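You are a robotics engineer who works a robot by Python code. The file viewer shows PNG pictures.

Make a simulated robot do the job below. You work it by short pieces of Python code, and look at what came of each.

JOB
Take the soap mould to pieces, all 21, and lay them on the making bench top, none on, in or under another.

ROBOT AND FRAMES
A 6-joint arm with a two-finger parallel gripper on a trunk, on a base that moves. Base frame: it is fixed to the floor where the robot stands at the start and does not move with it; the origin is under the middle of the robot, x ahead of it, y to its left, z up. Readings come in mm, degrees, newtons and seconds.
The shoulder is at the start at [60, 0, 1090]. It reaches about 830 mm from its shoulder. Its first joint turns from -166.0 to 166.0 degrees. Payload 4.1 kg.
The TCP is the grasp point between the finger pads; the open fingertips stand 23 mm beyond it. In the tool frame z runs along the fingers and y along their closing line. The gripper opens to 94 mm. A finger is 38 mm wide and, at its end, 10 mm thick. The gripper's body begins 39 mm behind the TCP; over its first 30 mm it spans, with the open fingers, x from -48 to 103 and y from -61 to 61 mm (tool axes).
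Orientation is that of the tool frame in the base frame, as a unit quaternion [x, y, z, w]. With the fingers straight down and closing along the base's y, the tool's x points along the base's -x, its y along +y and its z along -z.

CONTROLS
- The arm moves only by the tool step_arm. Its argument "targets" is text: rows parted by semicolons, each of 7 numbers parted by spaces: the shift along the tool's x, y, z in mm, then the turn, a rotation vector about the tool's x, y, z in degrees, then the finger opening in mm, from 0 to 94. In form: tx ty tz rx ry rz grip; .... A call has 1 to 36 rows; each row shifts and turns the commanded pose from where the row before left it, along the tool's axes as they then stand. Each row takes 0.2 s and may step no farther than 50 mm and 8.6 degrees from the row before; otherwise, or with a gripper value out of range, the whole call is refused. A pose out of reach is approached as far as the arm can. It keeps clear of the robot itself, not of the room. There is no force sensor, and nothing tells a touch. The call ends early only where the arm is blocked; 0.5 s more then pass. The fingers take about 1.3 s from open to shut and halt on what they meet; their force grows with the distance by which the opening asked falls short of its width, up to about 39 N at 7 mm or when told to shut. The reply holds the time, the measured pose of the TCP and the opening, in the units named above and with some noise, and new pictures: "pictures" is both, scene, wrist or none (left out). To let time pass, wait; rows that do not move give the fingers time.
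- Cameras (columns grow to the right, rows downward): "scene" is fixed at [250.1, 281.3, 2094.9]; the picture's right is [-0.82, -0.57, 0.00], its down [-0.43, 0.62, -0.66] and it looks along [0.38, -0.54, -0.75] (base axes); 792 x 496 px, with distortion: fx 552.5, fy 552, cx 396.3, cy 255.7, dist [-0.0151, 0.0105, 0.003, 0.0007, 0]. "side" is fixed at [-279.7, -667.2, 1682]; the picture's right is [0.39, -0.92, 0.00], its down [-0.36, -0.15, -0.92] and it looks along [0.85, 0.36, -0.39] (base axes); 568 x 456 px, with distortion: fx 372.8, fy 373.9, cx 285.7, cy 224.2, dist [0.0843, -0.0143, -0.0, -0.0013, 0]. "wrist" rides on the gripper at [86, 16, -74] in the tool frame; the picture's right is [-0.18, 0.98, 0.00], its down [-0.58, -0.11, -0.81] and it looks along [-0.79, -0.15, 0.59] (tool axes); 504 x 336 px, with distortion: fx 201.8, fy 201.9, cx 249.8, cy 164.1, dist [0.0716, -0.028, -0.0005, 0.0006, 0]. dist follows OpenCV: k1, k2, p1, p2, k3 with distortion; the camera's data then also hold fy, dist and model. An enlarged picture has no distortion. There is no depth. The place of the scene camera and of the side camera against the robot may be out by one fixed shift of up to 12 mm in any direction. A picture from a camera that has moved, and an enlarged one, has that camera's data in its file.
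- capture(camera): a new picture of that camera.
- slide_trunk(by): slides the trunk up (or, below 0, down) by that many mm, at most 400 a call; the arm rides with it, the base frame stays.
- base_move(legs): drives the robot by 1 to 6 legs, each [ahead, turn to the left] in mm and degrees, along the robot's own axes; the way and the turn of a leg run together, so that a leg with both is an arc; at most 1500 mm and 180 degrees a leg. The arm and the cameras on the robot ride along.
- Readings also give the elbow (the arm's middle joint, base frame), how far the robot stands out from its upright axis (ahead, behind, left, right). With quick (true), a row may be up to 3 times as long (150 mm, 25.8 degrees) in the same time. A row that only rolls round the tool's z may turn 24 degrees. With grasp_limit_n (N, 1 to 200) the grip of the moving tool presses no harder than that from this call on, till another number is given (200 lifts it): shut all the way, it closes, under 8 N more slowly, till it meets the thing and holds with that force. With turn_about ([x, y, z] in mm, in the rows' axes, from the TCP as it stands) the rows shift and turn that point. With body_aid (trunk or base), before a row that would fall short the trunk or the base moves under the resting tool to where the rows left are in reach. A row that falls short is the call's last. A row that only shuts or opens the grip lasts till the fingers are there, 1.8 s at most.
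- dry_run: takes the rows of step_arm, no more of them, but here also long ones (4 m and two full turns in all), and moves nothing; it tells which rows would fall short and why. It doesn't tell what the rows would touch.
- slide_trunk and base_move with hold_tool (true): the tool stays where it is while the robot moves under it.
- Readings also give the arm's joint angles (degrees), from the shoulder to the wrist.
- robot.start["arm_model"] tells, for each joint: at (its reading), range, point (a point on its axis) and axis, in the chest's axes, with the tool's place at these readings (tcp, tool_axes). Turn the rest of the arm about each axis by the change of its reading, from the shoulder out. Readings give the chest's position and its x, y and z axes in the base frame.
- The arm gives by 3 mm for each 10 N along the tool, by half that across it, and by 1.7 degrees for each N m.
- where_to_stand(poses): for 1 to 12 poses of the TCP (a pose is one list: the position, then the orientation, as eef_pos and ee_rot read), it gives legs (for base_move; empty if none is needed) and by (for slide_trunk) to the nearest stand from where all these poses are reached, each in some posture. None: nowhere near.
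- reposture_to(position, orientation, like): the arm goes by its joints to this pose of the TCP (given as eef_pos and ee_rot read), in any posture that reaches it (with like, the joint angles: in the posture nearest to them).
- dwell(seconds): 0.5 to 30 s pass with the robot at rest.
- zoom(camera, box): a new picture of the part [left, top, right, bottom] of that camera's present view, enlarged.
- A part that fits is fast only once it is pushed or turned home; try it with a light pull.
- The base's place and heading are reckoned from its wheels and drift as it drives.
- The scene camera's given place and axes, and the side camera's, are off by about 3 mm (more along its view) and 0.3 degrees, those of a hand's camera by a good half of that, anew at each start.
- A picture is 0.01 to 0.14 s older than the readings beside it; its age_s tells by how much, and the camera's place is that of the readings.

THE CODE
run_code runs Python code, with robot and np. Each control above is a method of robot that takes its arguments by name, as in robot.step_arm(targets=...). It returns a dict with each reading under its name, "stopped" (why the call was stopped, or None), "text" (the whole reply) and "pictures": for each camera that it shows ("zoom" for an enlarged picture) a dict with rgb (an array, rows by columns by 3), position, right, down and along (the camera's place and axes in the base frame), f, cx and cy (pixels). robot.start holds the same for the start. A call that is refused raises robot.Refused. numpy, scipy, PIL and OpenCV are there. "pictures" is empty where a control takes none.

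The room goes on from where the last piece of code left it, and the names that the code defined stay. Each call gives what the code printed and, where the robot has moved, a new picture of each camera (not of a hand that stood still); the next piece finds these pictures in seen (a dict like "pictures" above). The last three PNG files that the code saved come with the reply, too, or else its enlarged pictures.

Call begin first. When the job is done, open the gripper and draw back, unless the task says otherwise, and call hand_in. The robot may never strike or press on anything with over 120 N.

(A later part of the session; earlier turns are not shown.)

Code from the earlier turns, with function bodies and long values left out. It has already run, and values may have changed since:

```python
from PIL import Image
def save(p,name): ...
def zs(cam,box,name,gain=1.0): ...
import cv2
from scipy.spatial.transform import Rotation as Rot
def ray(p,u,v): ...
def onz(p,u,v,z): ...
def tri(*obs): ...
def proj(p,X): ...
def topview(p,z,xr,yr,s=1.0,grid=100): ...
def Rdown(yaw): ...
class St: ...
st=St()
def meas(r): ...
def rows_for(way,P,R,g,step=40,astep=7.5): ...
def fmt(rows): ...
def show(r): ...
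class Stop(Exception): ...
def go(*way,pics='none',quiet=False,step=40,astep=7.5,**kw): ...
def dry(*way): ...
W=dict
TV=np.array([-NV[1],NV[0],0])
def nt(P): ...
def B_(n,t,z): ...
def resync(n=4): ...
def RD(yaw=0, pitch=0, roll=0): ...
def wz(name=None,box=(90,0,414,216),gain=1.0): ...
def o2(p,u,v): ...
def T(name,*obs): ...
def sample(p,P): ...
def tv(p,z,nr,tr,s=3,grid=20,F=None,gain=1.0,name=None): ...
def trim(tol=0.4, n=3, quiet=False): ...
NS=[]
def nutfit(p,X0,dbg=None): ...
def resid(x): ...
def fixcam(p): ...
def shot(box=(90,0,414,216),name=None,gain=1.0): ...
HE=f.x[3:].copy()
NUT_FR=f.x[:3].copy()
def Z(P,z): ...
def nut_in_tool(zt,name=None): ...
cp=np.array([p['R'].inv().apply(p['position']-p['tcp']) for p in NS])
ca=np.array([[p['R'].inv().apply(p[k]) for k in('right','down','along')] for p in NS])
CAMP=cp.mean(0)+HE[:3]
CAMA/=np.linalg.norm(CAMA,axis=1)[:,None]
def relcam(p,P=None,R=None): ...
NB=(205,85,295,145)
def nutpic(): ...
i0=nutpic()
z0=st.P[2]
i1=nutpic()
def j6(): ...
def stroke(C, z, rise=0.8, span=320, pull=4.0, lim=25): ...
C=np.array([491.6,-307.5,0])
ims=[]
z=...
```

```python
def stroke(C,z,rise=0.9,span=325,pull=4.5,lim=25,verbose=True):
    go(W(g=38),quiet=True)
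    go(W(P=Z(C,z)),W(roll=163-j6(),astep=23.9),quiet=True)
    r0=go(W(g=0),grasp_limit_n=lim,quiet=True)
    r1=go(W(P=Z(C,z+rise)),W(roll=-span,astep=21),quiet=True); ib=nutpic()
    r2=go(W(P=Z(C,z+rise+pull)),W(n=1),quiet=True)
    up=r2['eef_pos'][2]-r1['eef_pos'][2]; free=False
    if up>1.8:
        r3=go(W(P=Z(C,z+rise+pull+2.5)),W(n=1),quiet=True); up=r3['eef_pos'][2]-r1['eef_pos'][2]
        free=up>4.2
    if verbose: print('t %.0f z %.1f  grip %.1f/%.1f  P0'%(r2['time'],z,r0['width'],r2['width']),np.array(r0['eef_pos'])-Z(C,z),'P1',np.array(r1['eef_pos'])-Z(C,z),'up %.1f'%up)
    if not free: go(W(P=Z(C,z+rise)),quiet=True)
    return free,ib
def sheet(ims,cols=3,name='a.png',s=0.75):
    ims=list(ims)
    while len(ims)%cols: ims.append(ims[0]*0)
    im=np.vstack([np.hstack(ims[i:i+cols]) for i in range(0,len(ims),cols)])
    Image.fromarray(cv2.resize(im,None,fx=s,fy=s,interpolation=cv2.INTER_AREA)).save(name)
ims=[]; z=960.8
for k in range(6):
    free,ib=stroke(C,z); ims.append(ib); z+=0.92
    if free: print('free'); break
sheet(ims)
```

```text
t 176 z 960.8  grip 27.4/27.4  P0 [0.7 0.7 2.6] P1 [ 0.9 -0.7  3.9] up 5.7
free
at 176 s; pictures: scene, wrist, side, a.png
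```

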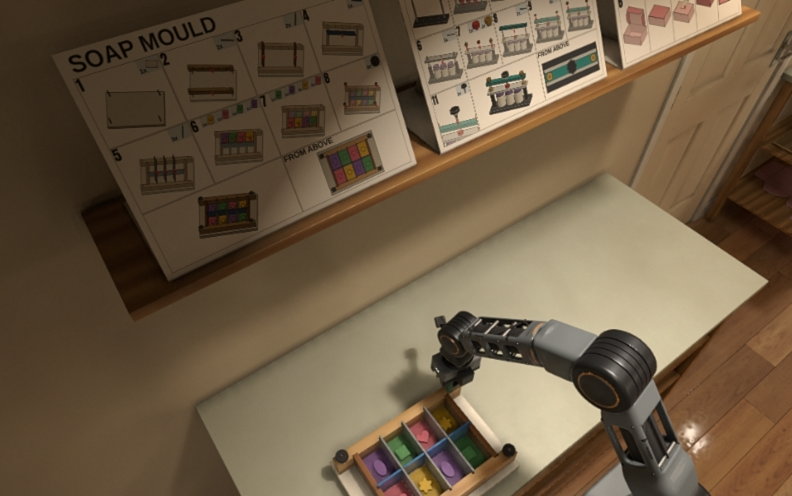

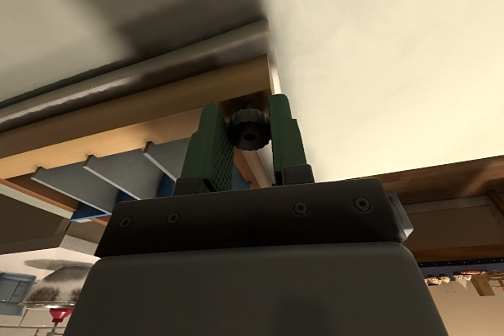

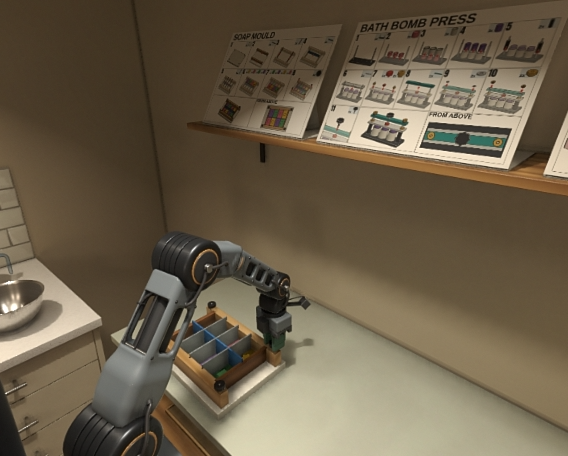

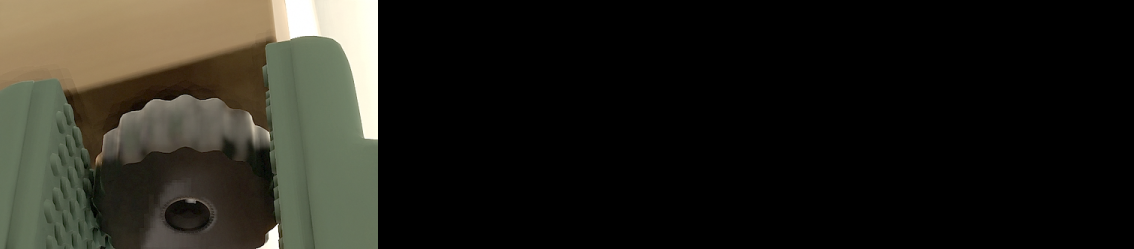

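```python
def free(*way,gain=0.4,**kw):
    # a move that ends in free air; its reading is used to trim my record of the aim
    r=go(*way,**kw); P,R=meas(r); 
    st.off=getattr(st,'off',None)
    e=P-st.P; rv=(R*st.R.inv()).as_rotvec()
    if np.linalg.norm(e)<7: st.P=st.P+gain*e
    if np.degrees(np.linalg.norm(rv))<1.5: st.R=Rot.from_rotvec(rv*gain)*st.R
    return r
go(W(P=st.P+[0,0,20]),step=4)
wz('a.png')
free(W(P=Z(st.P,1020)),step=20)
free(W(roll=140),astep=20)
free(W(P=B_(370,305,1020),R=RD(50)))
free(W(P=B_(370,305,900),R=RD(50)),step=25)
for z in (890,887,885,883.5):
    r=go(W(P=B_(370,305,z),R=RD(50)),step=5)
    if r['eef_pos'][2]-z>2.2: break
wz('b.png');
```

```text
t 177.3 P [ 491.5 -307.3  989.7] err [-0.1  0.2  1. ] rot err [-0.39 -0.14  0.23] w 27.4 j [-9.9, 28.3, 0.0, 100.2, -0.3, 51.3, -161.8] stop None
t 178.2 P [ 491.9 -307.3 1021.7] err [0.3 0.2 1.7] rot err [-0.25 -0.06  0.23] w 27.4 j [-9.8, 25.2, 0.0, 98.7, -0.3, 56.0, -161.9] stop None
t 180.1 P [ 491.9 -307.4 1021.7] err [0.18 0.02 1.02] rot err [-0.12 -0.12  0.31] w 27.4 j [-9.8, 25.2, 0.0, 98.6, -0.3, 56.1, -22.1] stop None
t 183.0 P [ 451.   161.7 1023.2] err [-0.16 -0.72  3.2 ] rot err [ 0.2  -0.3   0.19] w 27.4 j [-62.7, 44.2, 0.0, 66.9, 0.0, 68.6, 12.7] stop None
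t 184.4 P [450.  159.2 898.7] err [-1.16 -3.22 -1.3 ] rot err [ 0.06 -0.22  0.08] w 27.4 j [-62.4, 54.2, 0.0, 71.5, 0.0, 54.2, 12.4] stop None
t 185.2 P [450.1 162.8 890.6] err [-1.06  0.38  0.6 ] rot err [ 0.06 -0.22  0.08] w 27.4 j [-62.6, 55.5, 0.0, 70.6, 0.0, 53.8, 12.6] stop None
t 185.6 P [449.6 161.8 886.7] err [-1.56 -0.62 -0.3 ] rot err [ 0.06 -0.22  0.08] w 27.4 j [-62.6, 55.9, 0.0, 70.4, 0.0, 53.6, 12.6] stop None
t 186.1 P [449.5 161.7 886.7] err [-1.66 -0.72  1.7 ] rot err [ 0.17 -0.19  0.08] w 27.4 j [-62.6, 55.8, 0.0, 70.6, 0.0, 53.4, 12.6] stop None
t 186.5 P [449.5 161.7 886.7] err [-1.66 -0.72  3.2 ] rot err [ 0.   -0.    0.08] w 27.4 j [-62.6, 55.9, 0.0, 70.3, 0.0, 53.6, 12.6] stop None
at 186 s; pictures: scene, wrist, side, a.png, b.png
```

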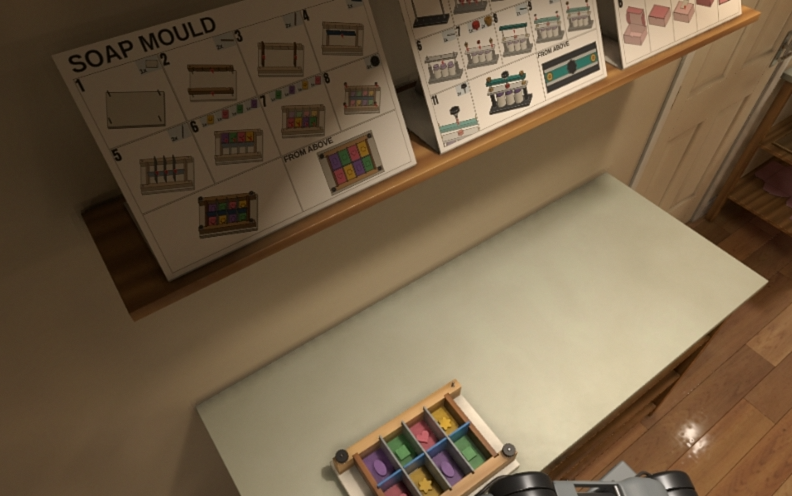

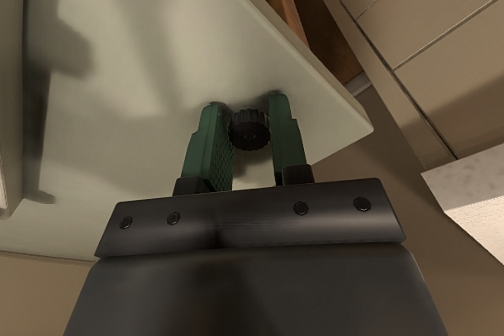

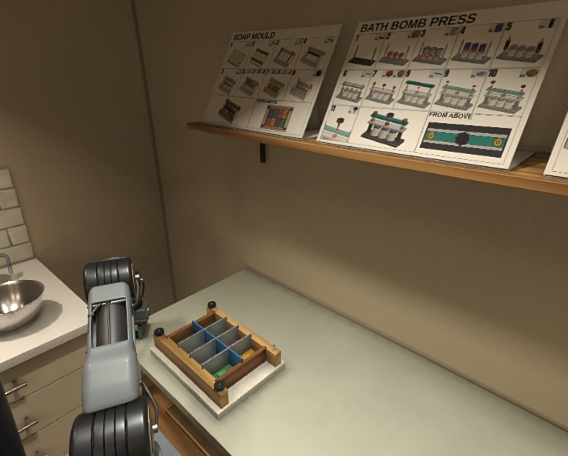

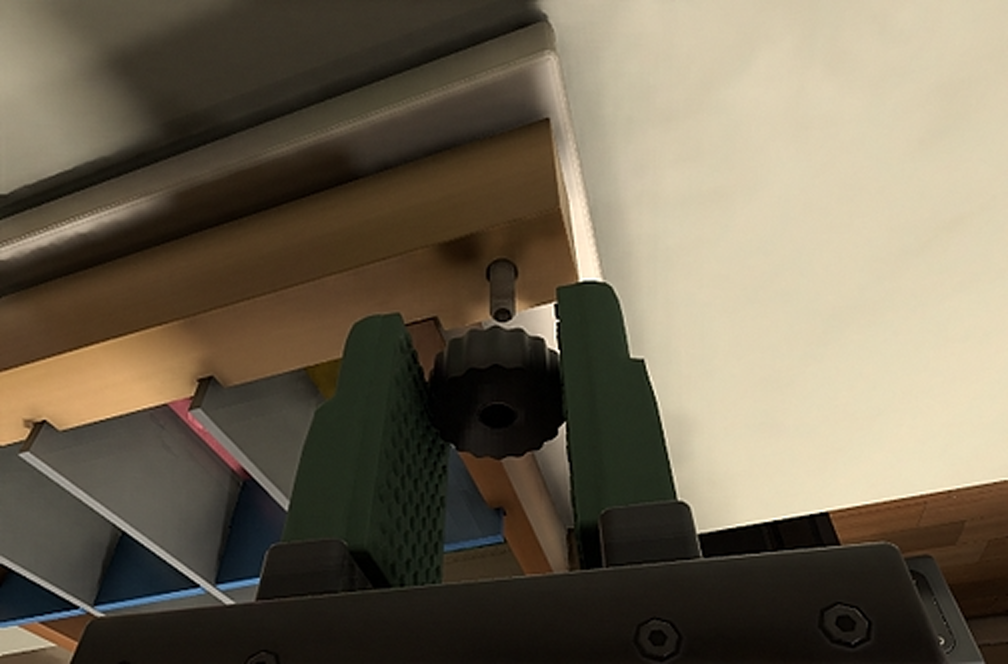

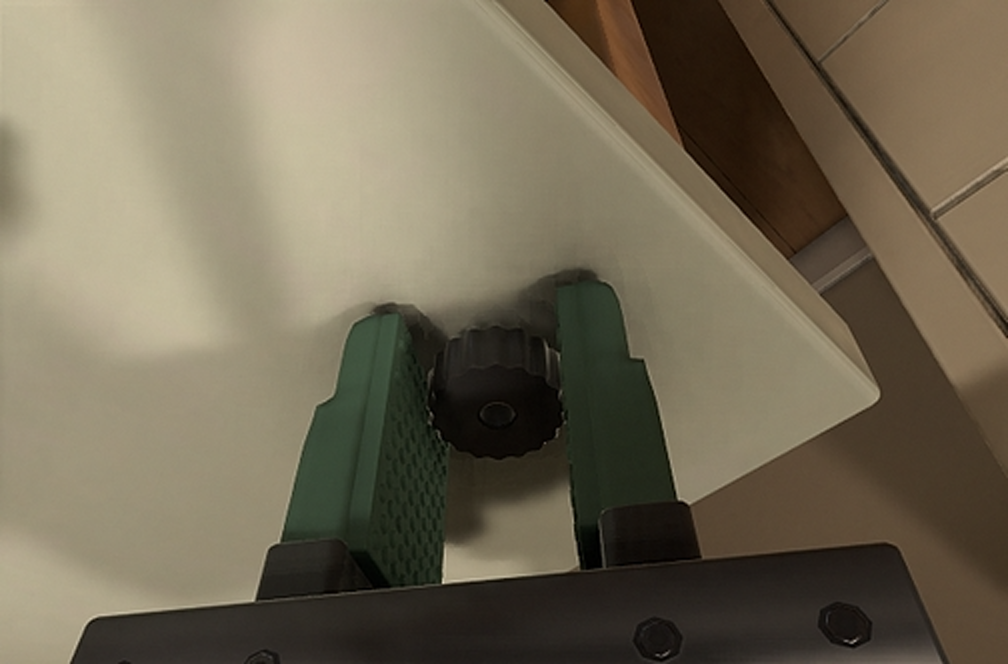

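```python
go(W(P=Z(st.P,886)),W(g=44)); 
free(W(P=Z(st.P,1000)),step=25)
def findnut(n,t,yaws,z=995):
    Xs=[];ims=[]
    for yaw in yaws:
        free(W(P=B_(n,t,z),R=RD(yaw),g=60),astep=8.5,quiet=True)
        p=shot(); X,rad,res=nutfit(p,B_(n,t,945.3)); X,rad,res=nutfit(p,X); Xs.append(X); print(yaw,nt(X),'%.2f %.2f'%(rad,res))
        ims.append(tv(p,945.3,(n-25,n+25),(t-25,t+25),s=6,grid=10,gain=1.5))
    return np.mean(Xs,0),ims
NUT_FL,i1=findnut(571,175,(30,-20,-70))
NUT_NL,i2=findnut(383,178,(-30,40,110))
NUT_NR,i3=findnut(379,-121,(110,30,-50))
sheet(i1+i2+i3,s=1)
```

```text
t 187.5 P [450.8 163.2 885.8] err [-0.36  0.78 -0.2 ] rot err [ 0.   -0.    0.08] w 44.6 j [-62.7, 56.0, 0.0, 70.4, 0.0, 53.5, 12.6] stop None
t 189.0 P [ 451.3  163.9 1001.7] err [0.14 1.48 1.7 ] rot err [ 0.   -0.    0.08] w 44.6 j [-62.7, 46.0, 0.0, 67.5, 0.0, 66.4, 12.7] stop None
30 [574.37 172.98 945.3 ] 13.43 0.25
-20 [573.56 171.77 945.3 ] 13.49 0.28
-70 [574.5  171.75 945.3 ] 13.52 0.28
-30 [387.2  176.44 945.3 ] 13.06 0.34
40 [385.48 176.82 945.3 ] 13.54 0.26
110 [385.63 175.26 945.3 ] 13.43 0.25
110 [ 378.26 -117.78  945.3 ] 13.44 0.30
30 [ 378.38 -119.02  945.3 ] 12.94 0.30
-50 [ 378.98 -119.4   945.3 ] 13.34 0.28
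at 212 s; pictures: scene, wrist, side, a.png
```

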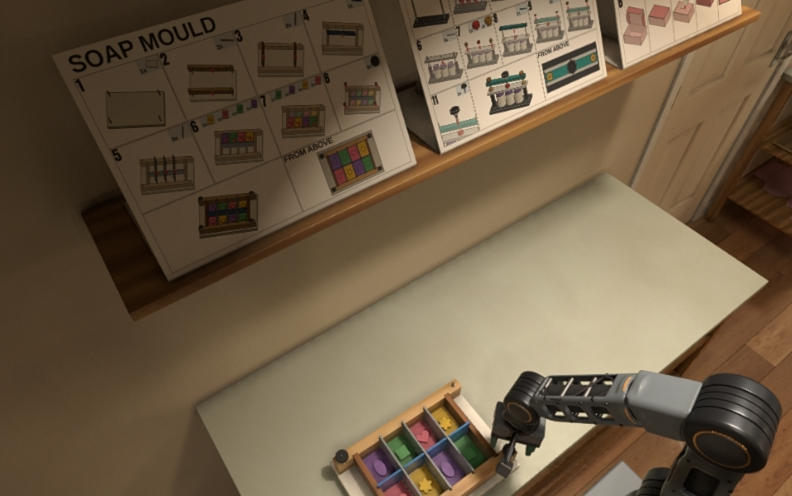

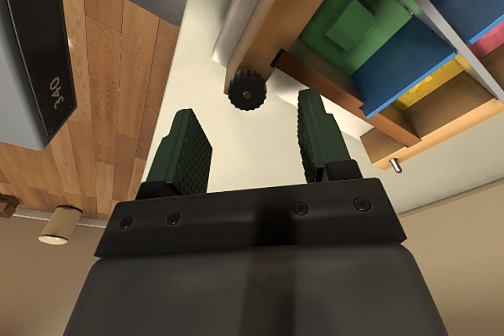

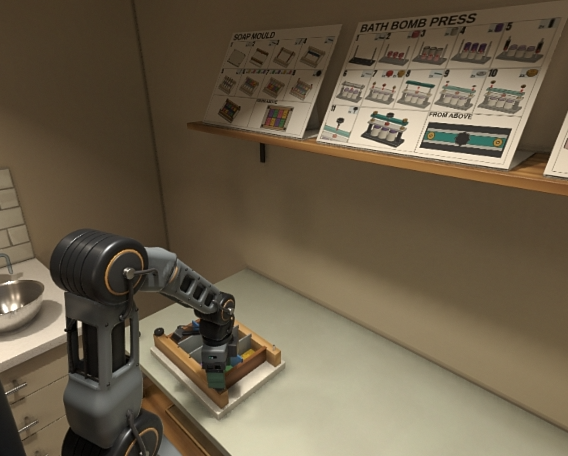

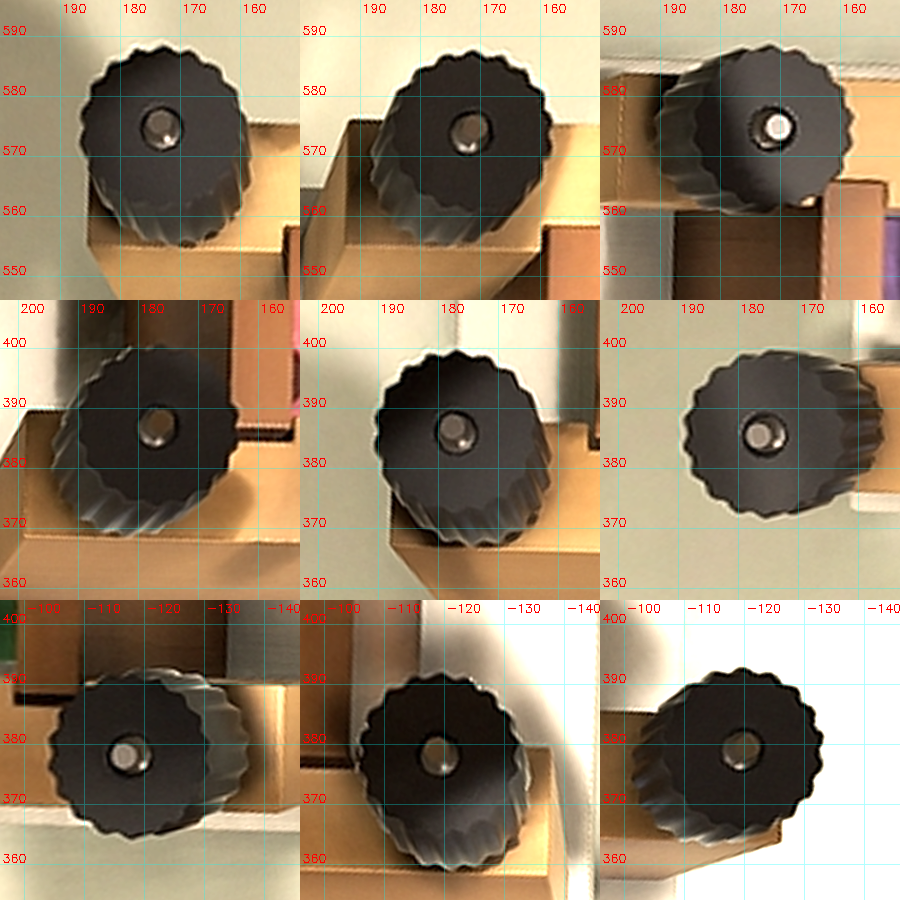

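```python
def unscrew(C,nmax=7):
    free(W(P=Z(C,985),R=Rdown(st.R.as_euler('ZYX',degrees=True)[0]-180),g=40),quiet=True)
    free(W(P=Z(C,968)),step=10)
    free(W(P=Z(C,957)),step=6)
    ims=[]; z=957.
    for k in range(nmax):
        fr,ib=stroke(C,z); ims.append(ib); z+=0.92
        if fr: print('free'); break
    sheet(ims); return fr
print(st.R.as_euler('ZYX',degrees=True), Rdown(st.R.as_euler('ZYX',degrees=True)[0]-180).as_quat(), st.R.as_quat())
rows=rows_for([W(P=Z(NUT_NR,957)),W(roll=163-j6()),W(roll=-325)],st.P,st.R,38,50,20); print(robot.dry_run(targets=fmt(rows))['text'])
```

```text
[110.16  -0.05 179.92] [0.57 0.82 0.   0.  ] [ 0.57  0.82  0.   -0.  ]
every row is in reach
at 212 s; pictures: scene, wrist, side
```

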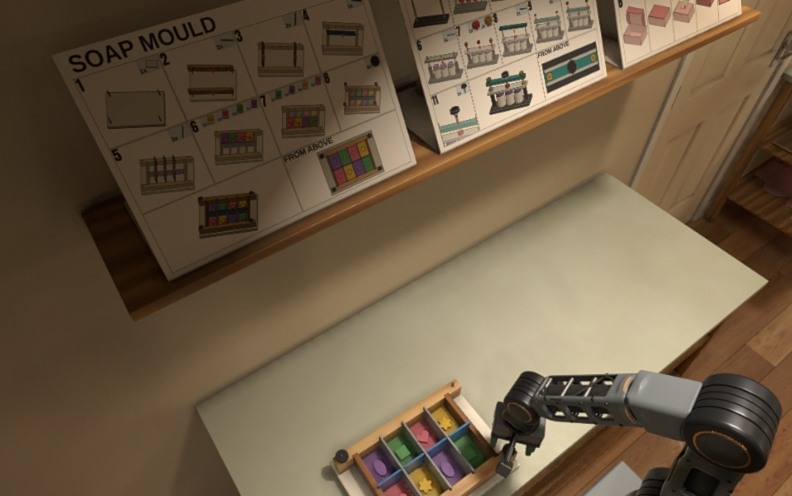

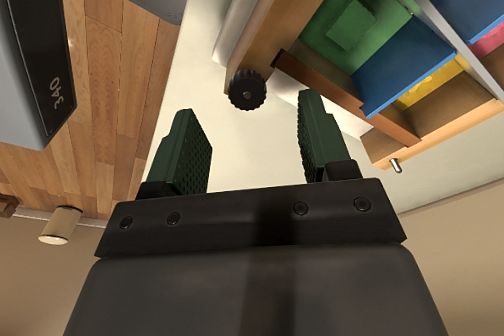

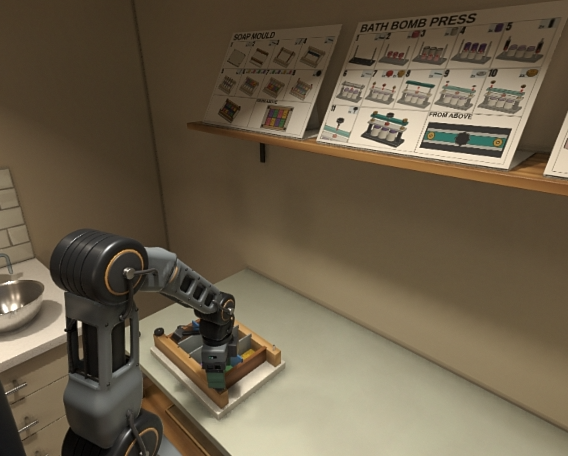

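```python
fr=unscrew(NUT_NR)
```

```text
t 213.8 P [ 316.9 -241.2  969.5] err [ 0.54 -1.81  1.5 ] rot err [ 0.11 -0.08 -0.03] w 40.1 j [-16.9, 4.2, 0.0, 140.1, 0.2, 35.5, 67.0] stop None
t 214.5 P [ 315.6 -238.8  957.3] err [-0.76  0.59  0.3 ] rot err [ 0.07 -0.05 -0.02] w 40.1 j [-17.1, 6.3, 0.0, 140.6, 0.2, 33.1, 67.2] stop None
t 223 z 957.0  grip 27.3/27.0  P0 [-0.16 -0.01 -1.3 ] P1 [1.94 0.19 0.  ] up 0.0
t 234 z 957.9  grip 26.7/26.6  P0 [-1.16  0.09 -0.62] P1 [-0.56 -1.31 -0.32] up 0.0
t 244 z 958.8  grip 26.8/26.8  P0 [0.64 0.09 0.46] P1 [-1.16 -2.31  0.46] up 0.0
t 254 z 959.8  grip 27.3/27.3  P0 [-0.76 -0.11 -1.26] P1 [-1.06 -1.71  0.04] up 0.0
t 264 z 960.7  grip 27.1/27.1  P0 [ 0.14  0.59 -1.08] P1 [-0.76 -1.31  0.82] up 6.5
free
at 265 s; pictures: scene, wrist, side, a.png
```

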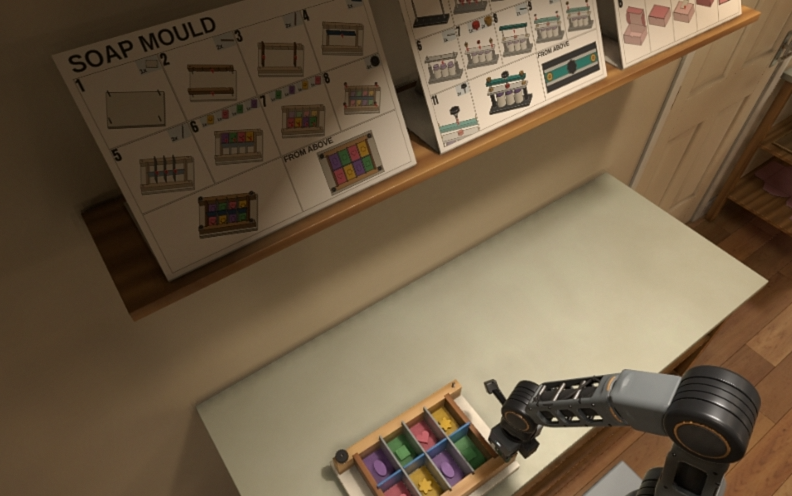

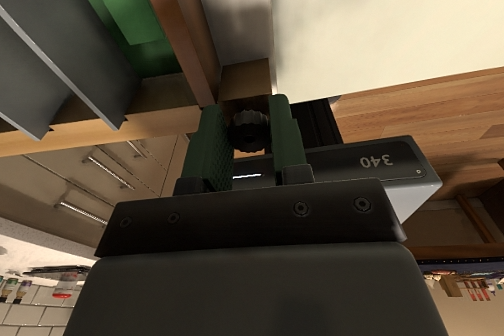

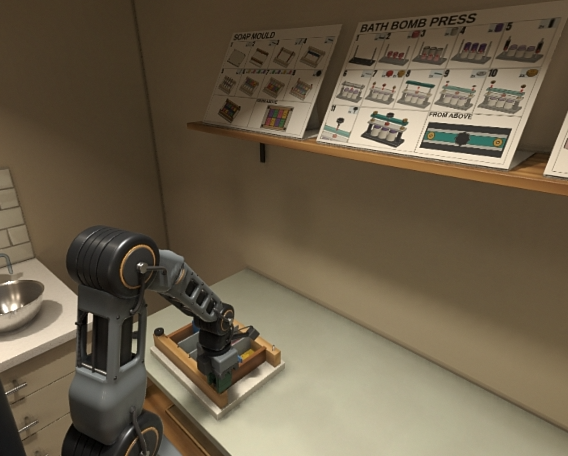

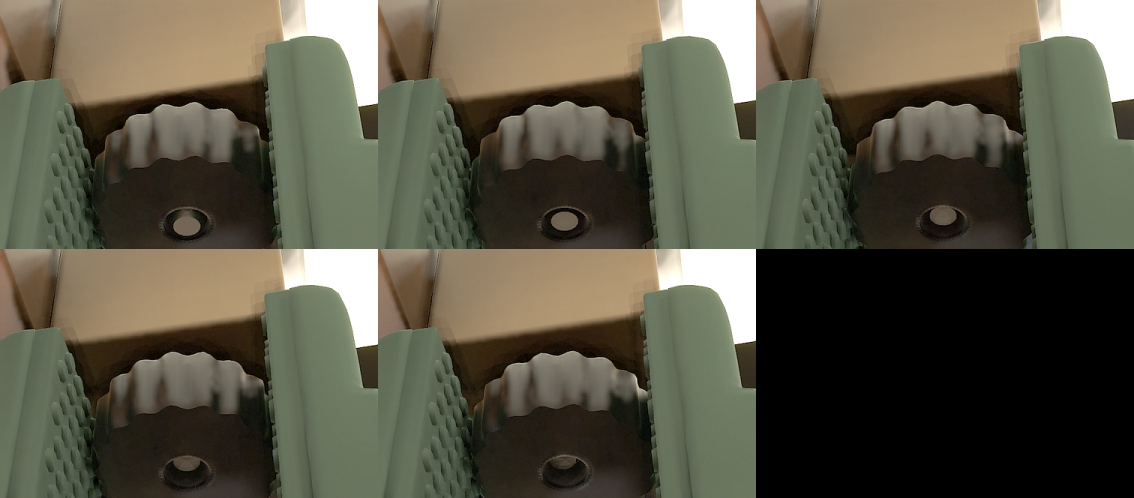

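```python
def touchdown(P,z0,zmin,step=1.6,R=None,thr=2.3):
    z=z0
    while True:
        r=go(W(P=Z(P,z),R=R or st.R),step=5,quiet=True); d=r['eef_pos'][2]-z
        if d>thr or z<=zmin: break
        z=max(zmin,z-step)
    print('  down at aim %.1f, read %.1f'%(z,z+d)); return z+d
def put_nut(n,t,yaw):
    go(W(P=st.P+[0,0,20]),step=4)
    free(W(P=Z(st.P,1010)),step=20,quiet=True)
    free(W(roll=-j6()-20),astep=20,quiet=True)
    free(W(P=B_(n,t,1010),R=RD(yaw)),quiet=True)
    free(W(P=B_(n,t,900),R=RD(yaw)),step=25)
    zc=touchdown(B_(n,t,0),888,881,R=RD(yaw))
    go(W(P=Z(st.P,zc-1)),W(g=44),quiet=True)
    free(W(P=Z(st.P,1000)),step=25)
    wz('b.png')
put_nut(430,300,60)
fr=unscrew(NUT_NL)
```

```text
t 266.0 P [ 315.8 -239.9  988.7] err [-0.56 -0.51  0.12] rot err [-0.17 -0.01 -0.4 ] w 27.1 j [-17.3, 0.8, 0.0, 139.5, -0.1, 39.5, -161.3] stop None
t 273.0 P [506.3 139.2 899.4] err [ 0.34  1.71 -0.6 ] rot err [ 0.04 -0.11  0.05] w 27.1 j [-57.3, 60.2, 0.0, 59.9, 0.0, 59.8, -2.7] stop None
  down at aim 883.2, read 886.2
t 278.0 P [507.3 137.7 999.9] err [ 1.34  0.21 -0.1 ] rot err [ 0.    0.   -0.06] w 44.1 j [-57.2, 51.9, 0.0, 57.3, 0.0, 70.7, -2.8] stop None
t 280.0 P [423.8  35.4 969.1] err [ 0.91 -0.31  1.1 ] rot err [-0.11 -0.04 -0.02] w 40.0 j [-53.6, 30.9, 0.0, 99.7, -0.1, 49.4, -6.4] stop None
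t 280.7 P [422.1  36.6 958.4] err [-0.79  0.89  1.4 ] rot err [-0.1   0.08  0.24] w 40.0 j [-53.7, 32.2, 0.0, 100.0, -0.1, 47.9, -6.2] stop None
t 290 z 957.0  grip 26.8/26.8  P0 [0.31 1.19 0.  ] P1 [-0.79  1.59  0.7 ] up -0.6
t 300 z 957.9  grip 27.0/27.0  P0 [-0.89  0.09 -0.42] P1 [-0.99 -0.41  0.68] up 0.0
t 310 z 958.8  grip 27.1/27.1  P0 [0.91 0.49 0.46] P1 [0.11 0.59 1.36] up 0.0
t 321 z 959.8  grip 27.4/27.4  P0 [-0.49  0.89 -0.46] P1 [0.51 0.99 0.44] up -0.9
t 332 z 960.7  grip 27.5/27.5  P0 [ 0.21 -0.71 -0.28] P1 [ 0.01 -0.11  0.42] up 5.8
free
at 332 s; pictures: scene, wrist, side, b.png, a.png
```

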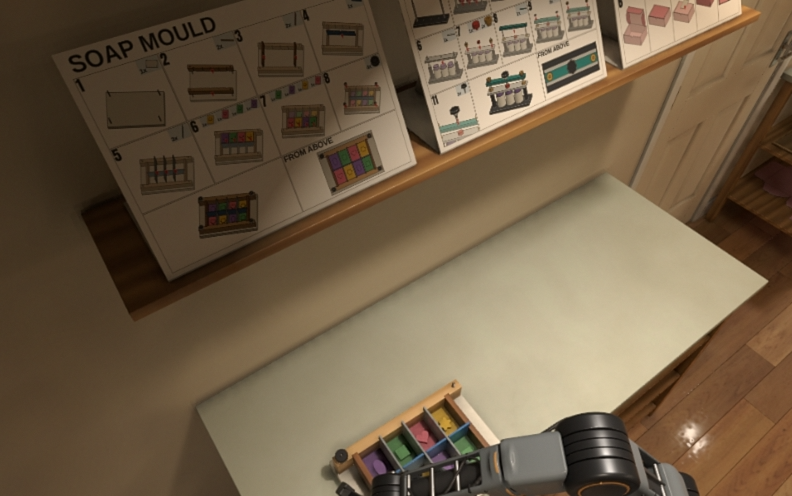

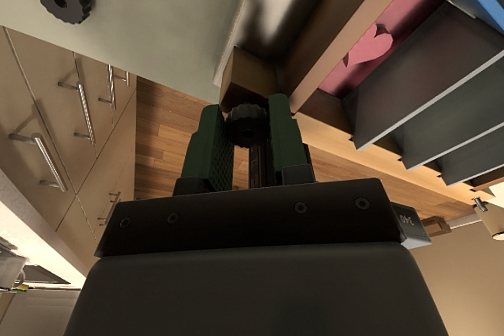

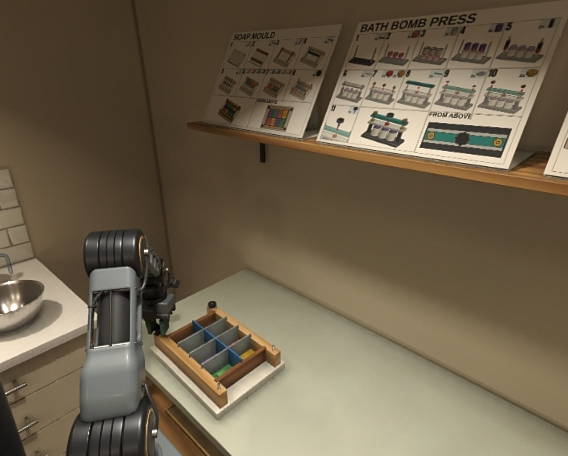

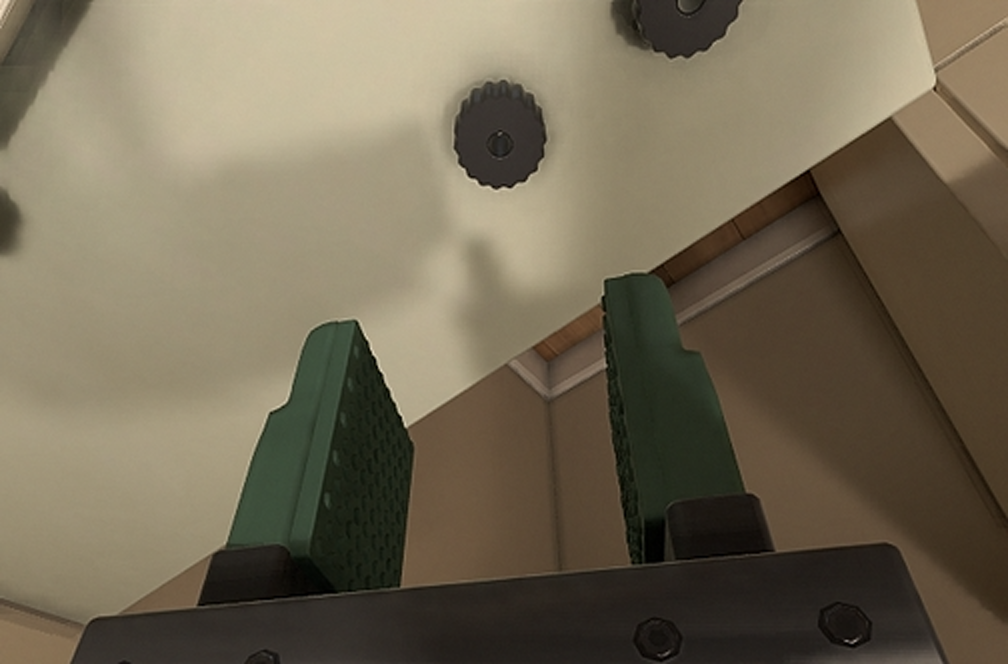

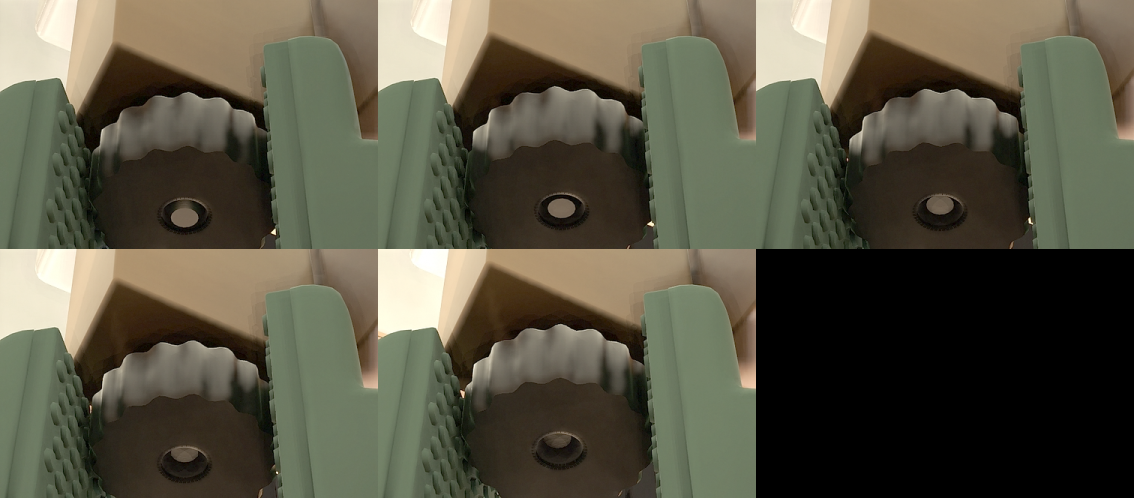

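```python
put_nut(485,278,0)
fr=unscrew(NUT_FL)
```

```text
t 333.6 P [422.5  34.8 986.5] err [-0.39 -0.91 -2.08] rot err [ 0.12  0.57 -0.59] w 27.5 j [-53.5, 29.4, 0.0, 98.8, 0.3, 52.1, -162.2] stop None
t 340.9 P [552.   97.9 899.6] err [ 1.67 -0.34 -0.4 ] rot err [ 0.11 -0.02  0.  ] w 27.5 j [-51.6, 63.9, 0.0, 52.6, 0.2, 63.6, 51.5] stop None
  down at aim 883.2, read 886.0
t 346.0 P [ 548.6   98.7 1002.4] err [-1.73  0.46  2.4 ] rot err [ 0.09 -0.13  0.  ] w 44.5 j [-51.8, 55.1, 0.0, 51.0, 0.1, 73.8, 51.8] stop None
t 348.2 P [600.2 -31.8 969.6] err [ 1.62 -0.35  1.6 ] rot err [-0.06 -0.11  0.07] w 40.3 j [-38.7, 54.6, 0.0, 57.9, 0.0, 67.5, 38.6] stop None
t 349.1 P [597.3 -30.1 957.1] err [-1.28  1.35  0.1 ] rot err [-0.04 -0.06  0.04] w 40.3 j [-38.8, 55.2, 0.0, 58.8, 0.0, 66.0, 38.8] stop None
t 358 z 957.0  grip 27.5/27.5  P0 [1.92 0.85 1.7 ] P1 [ 1.72 -1.25  1.2 ] up 0.0
t 368 z 957.9  grip 27.4/27.3  P0 [ 1.92  0.55 -0.22] P1 [ 1.72 -0.25  1.68] up -1.2
t 378 z 958.8  grip 27.0/26.9  P0 [0.52 1.15 0.76] P1 [1.42 1.45 1.86] up 0.0
t 388 z 959.8  grip 26.7/26.7  P0 [1.12 2.65 0.54] P1 [1.12 1.55 1.44] up 0.0
t 399 z 960.7  grip 27.5/27.2  P0 [ 1.02  2.15 -0.28] P1 [ 2.12 -0.25  1.02] up 5.7
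free
at 399 s; pictures: scene, wrist, side, b.png, a.png
```

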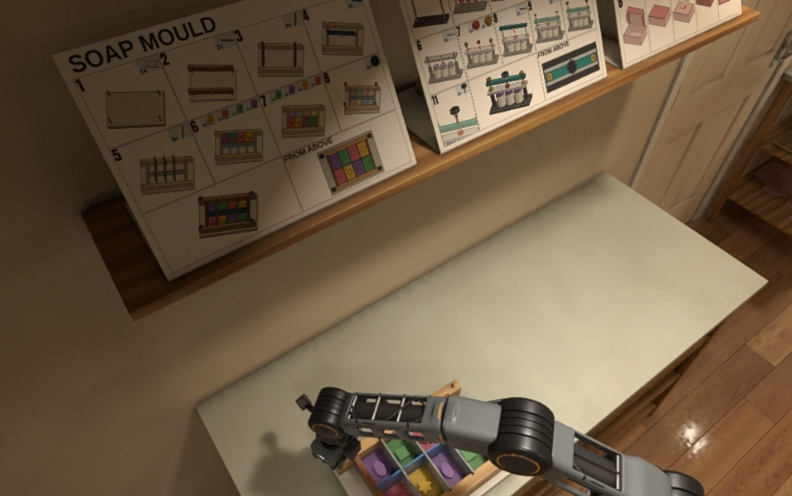

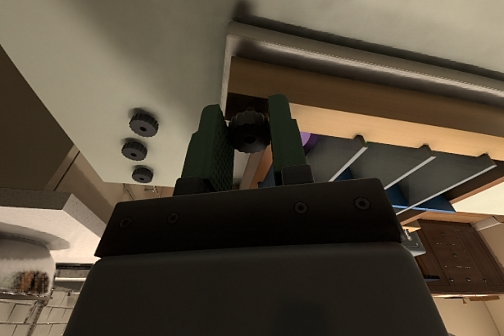

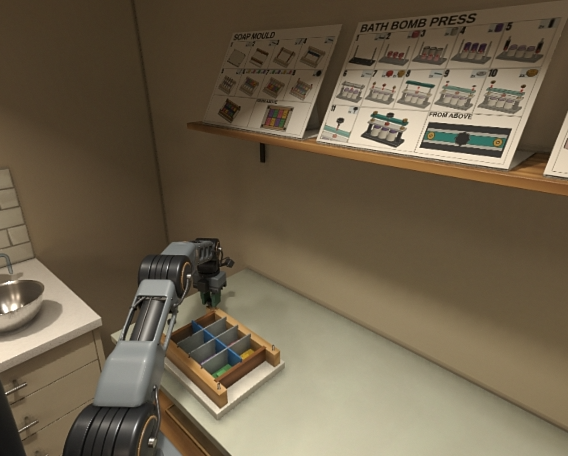

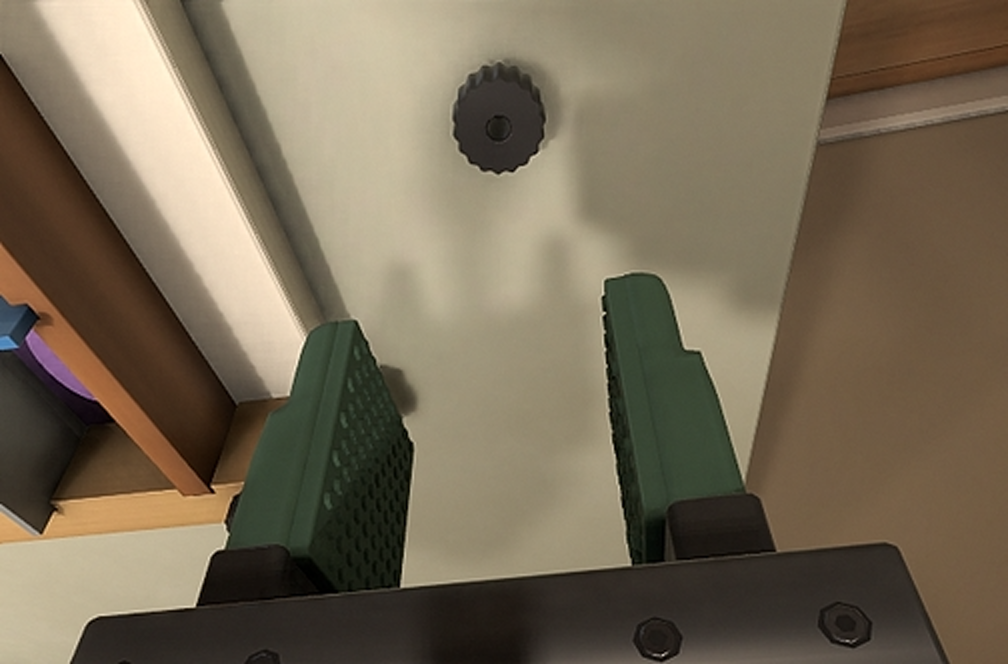

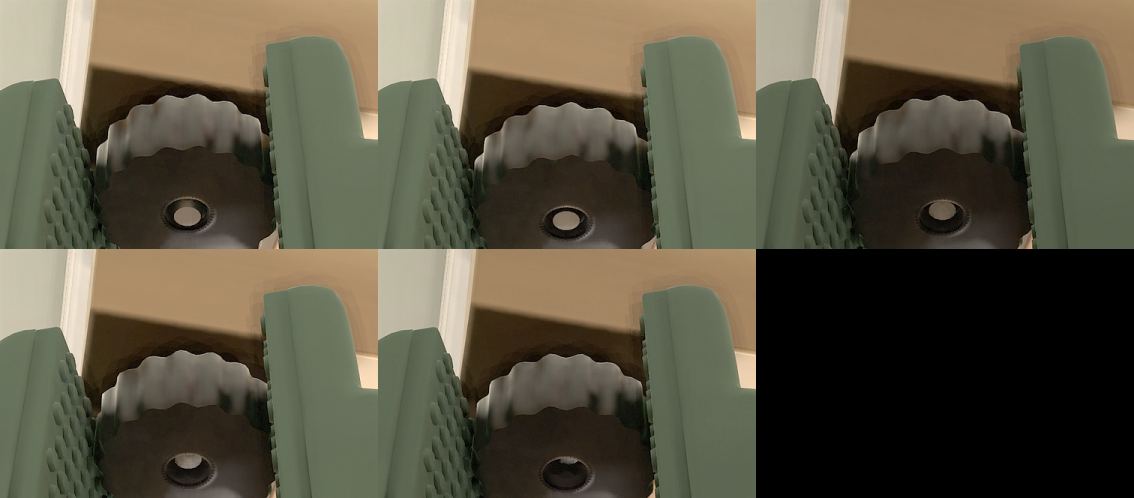

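```python
put_nut(375,-745,-60)
MC=(NUT_FL+NUT_FR+NUT_NL+NUT_NR)/4; d=(NUT_FL+NUT_NL-NUT_FR-NUT_NR)/2; d=nt(d); MY=-np.degrees(np.arctan2(d[0],d[1])); print(nt(MC),MY,np.linalg.norm(d))
def M_(a,b,z):
    c,s=np.cos(np.radians(MY)),np.sin(np.radians(MY)); m=nt(MC); return B_(m[0]+a*c-b*s,m[1]+a*s+b*c,z)
free(W(P=B_(420,-200,1050),R=RD(0),g=60),W(P=M_(0,-45,1030),R=RD(MY,12),g=94))
p=shot(name='c.png'); PM=p
tv(p,939,(-110,110),(-170,170),s=3.5,grid=20,F=M_,name='a.png');
```

```text
t 400.6 P [598.6 -30.3 990.8] err [0.02 1.15 2.22] rot err [-0.12  0.42 -0.25] w 27.2 j [-38.8, 53.3, 0.0, 56.5, 0.0, 70.5, -161.8] stop None
t 410.2 P [  99.3 -827.2  897.3] err [-2.62  0.61 -2.7 ] rot err [-0.1   0.23  0.  ] w 27.2 j [63.7, 61.2, 0.0, 58.1, -0.3, 60.7, -3.5] stop None
  down at aim 881.6, read 885.4
t 415.7 P [  99.9 -827.1 1000.7] err [-2.02  0.71  0.7 ] rot err [ 0.07  0.09 -0.07] w 43.9 j [63.8, 53.5, 0.0, 54.4, 0.0, 72.1, -3.7] stop None
[476.51  26.57 945.32] -1.403102238017124 295.2986019076567
t 420.1 P [ 439.4 -174.3 1031. ] err [-1.97  3.3   1.  ] rot err [-0.06 -0.2  -0.09] w 93.9 j [-24.8, 21.1, 0.0, 104.0, 5.7, 65.6, 23.5] stop None
at 421 s; pictures: scene, wrist, side, b.png, c.png, a.png
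```

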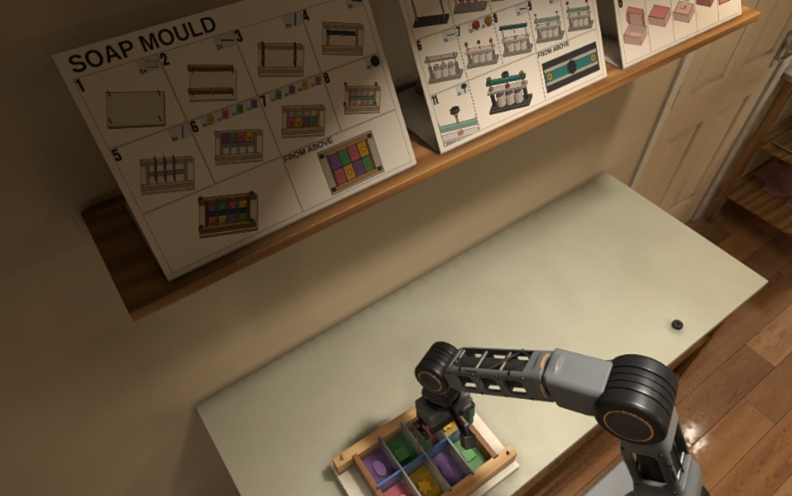

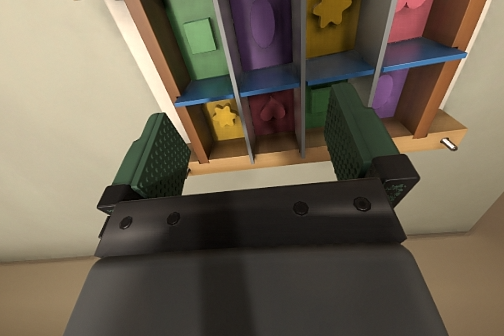

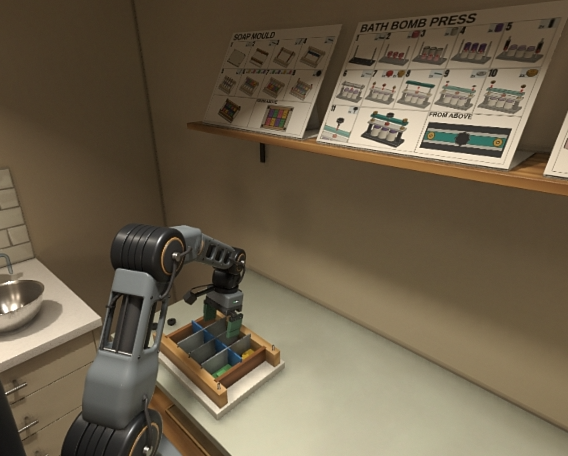

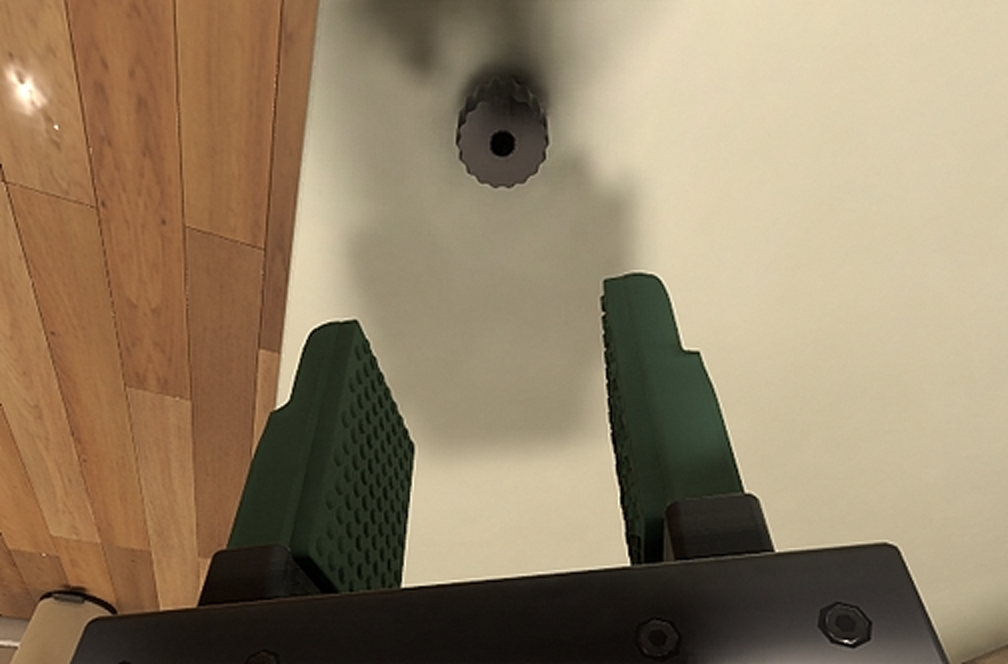

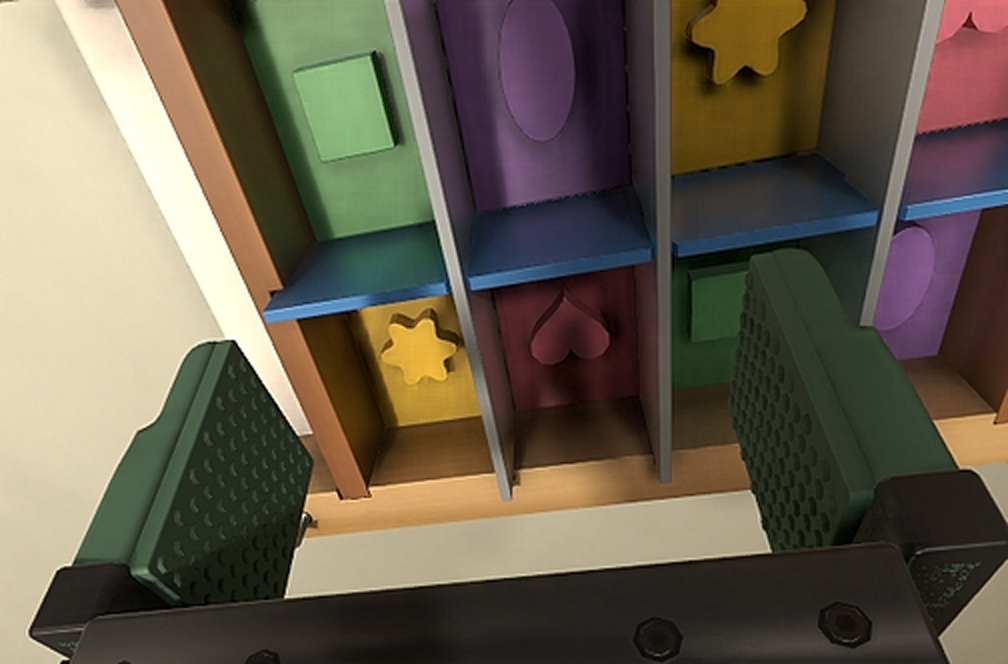

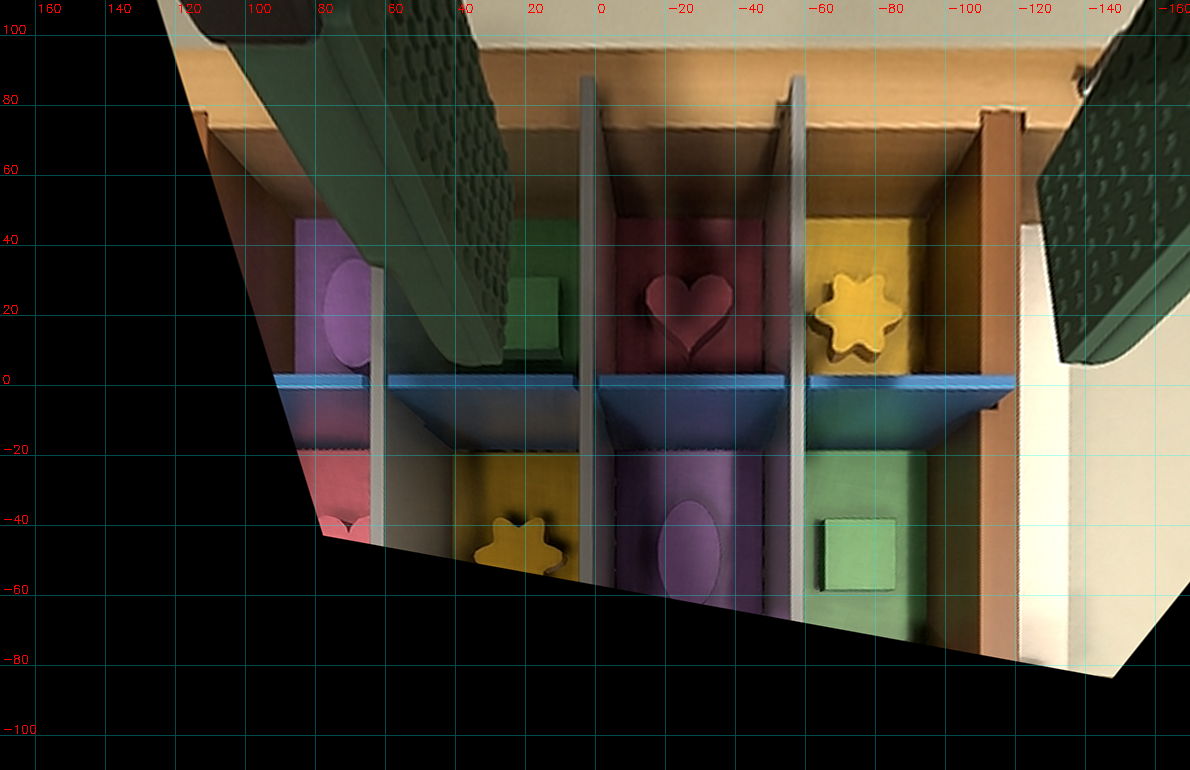

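```python
def RT(yaw,th,head=0):
    ax=Rot.from_euler('z',head,degrees=True).apply(TV)
    return Rot.from_rotvec(-np.radians(th)*ax)*RD(yaw+head)
free(W(P=M_(-24,-57.5,1000),R=RD(MY),g=24))
free(W(P=M_(-24,-57.5,975),R=RD(MY)),step=10)
p=shot(name='b.png')
tv(relcam(p),941,(-60,90),(-110,0),s=5,grid=10,F=M_,name='a.png');
for n,t in [(850,-307),(765,-307),(765,-537),(680,-537),(850,-60)]:
    print(n,t); dry(W(P=B_(550,t,1030),R=RD(-90)),W(P=B_(n-45,t,960),R=RT(-90,45)),W(P=B_(n-45,t,905)),W(P=B_(n-80,t,893)))
```

```text
t 422.0 P [ 412.2 -182.2  999.9] err [-2.28 -1.58 -0.1 ] rot err [ 0.34 -0.06 -0.1 ] w 63.9 j [-26.4, 14.6, 0.0, 118.9, 0.3, 46.4, 27.7] stop None
t 423.2 P [ 415.  -181.1  975.6] err [ 0.52 -0.48  0.6 ] rot err [ 0.25  0.07 -0.1 ] w 23.9 j [-26.5, 18.0, 0.0, 119.3, 0.3, 42.6, 27.9] stop None
850 -307
every row is in reach
765 -307
every row is in reach
765 -537
every row is in reach
680 -537
every row is in reach
850 -60
every row is in reach
at 424 s; pictures: scene, wrist, side, b.png, a.png
```

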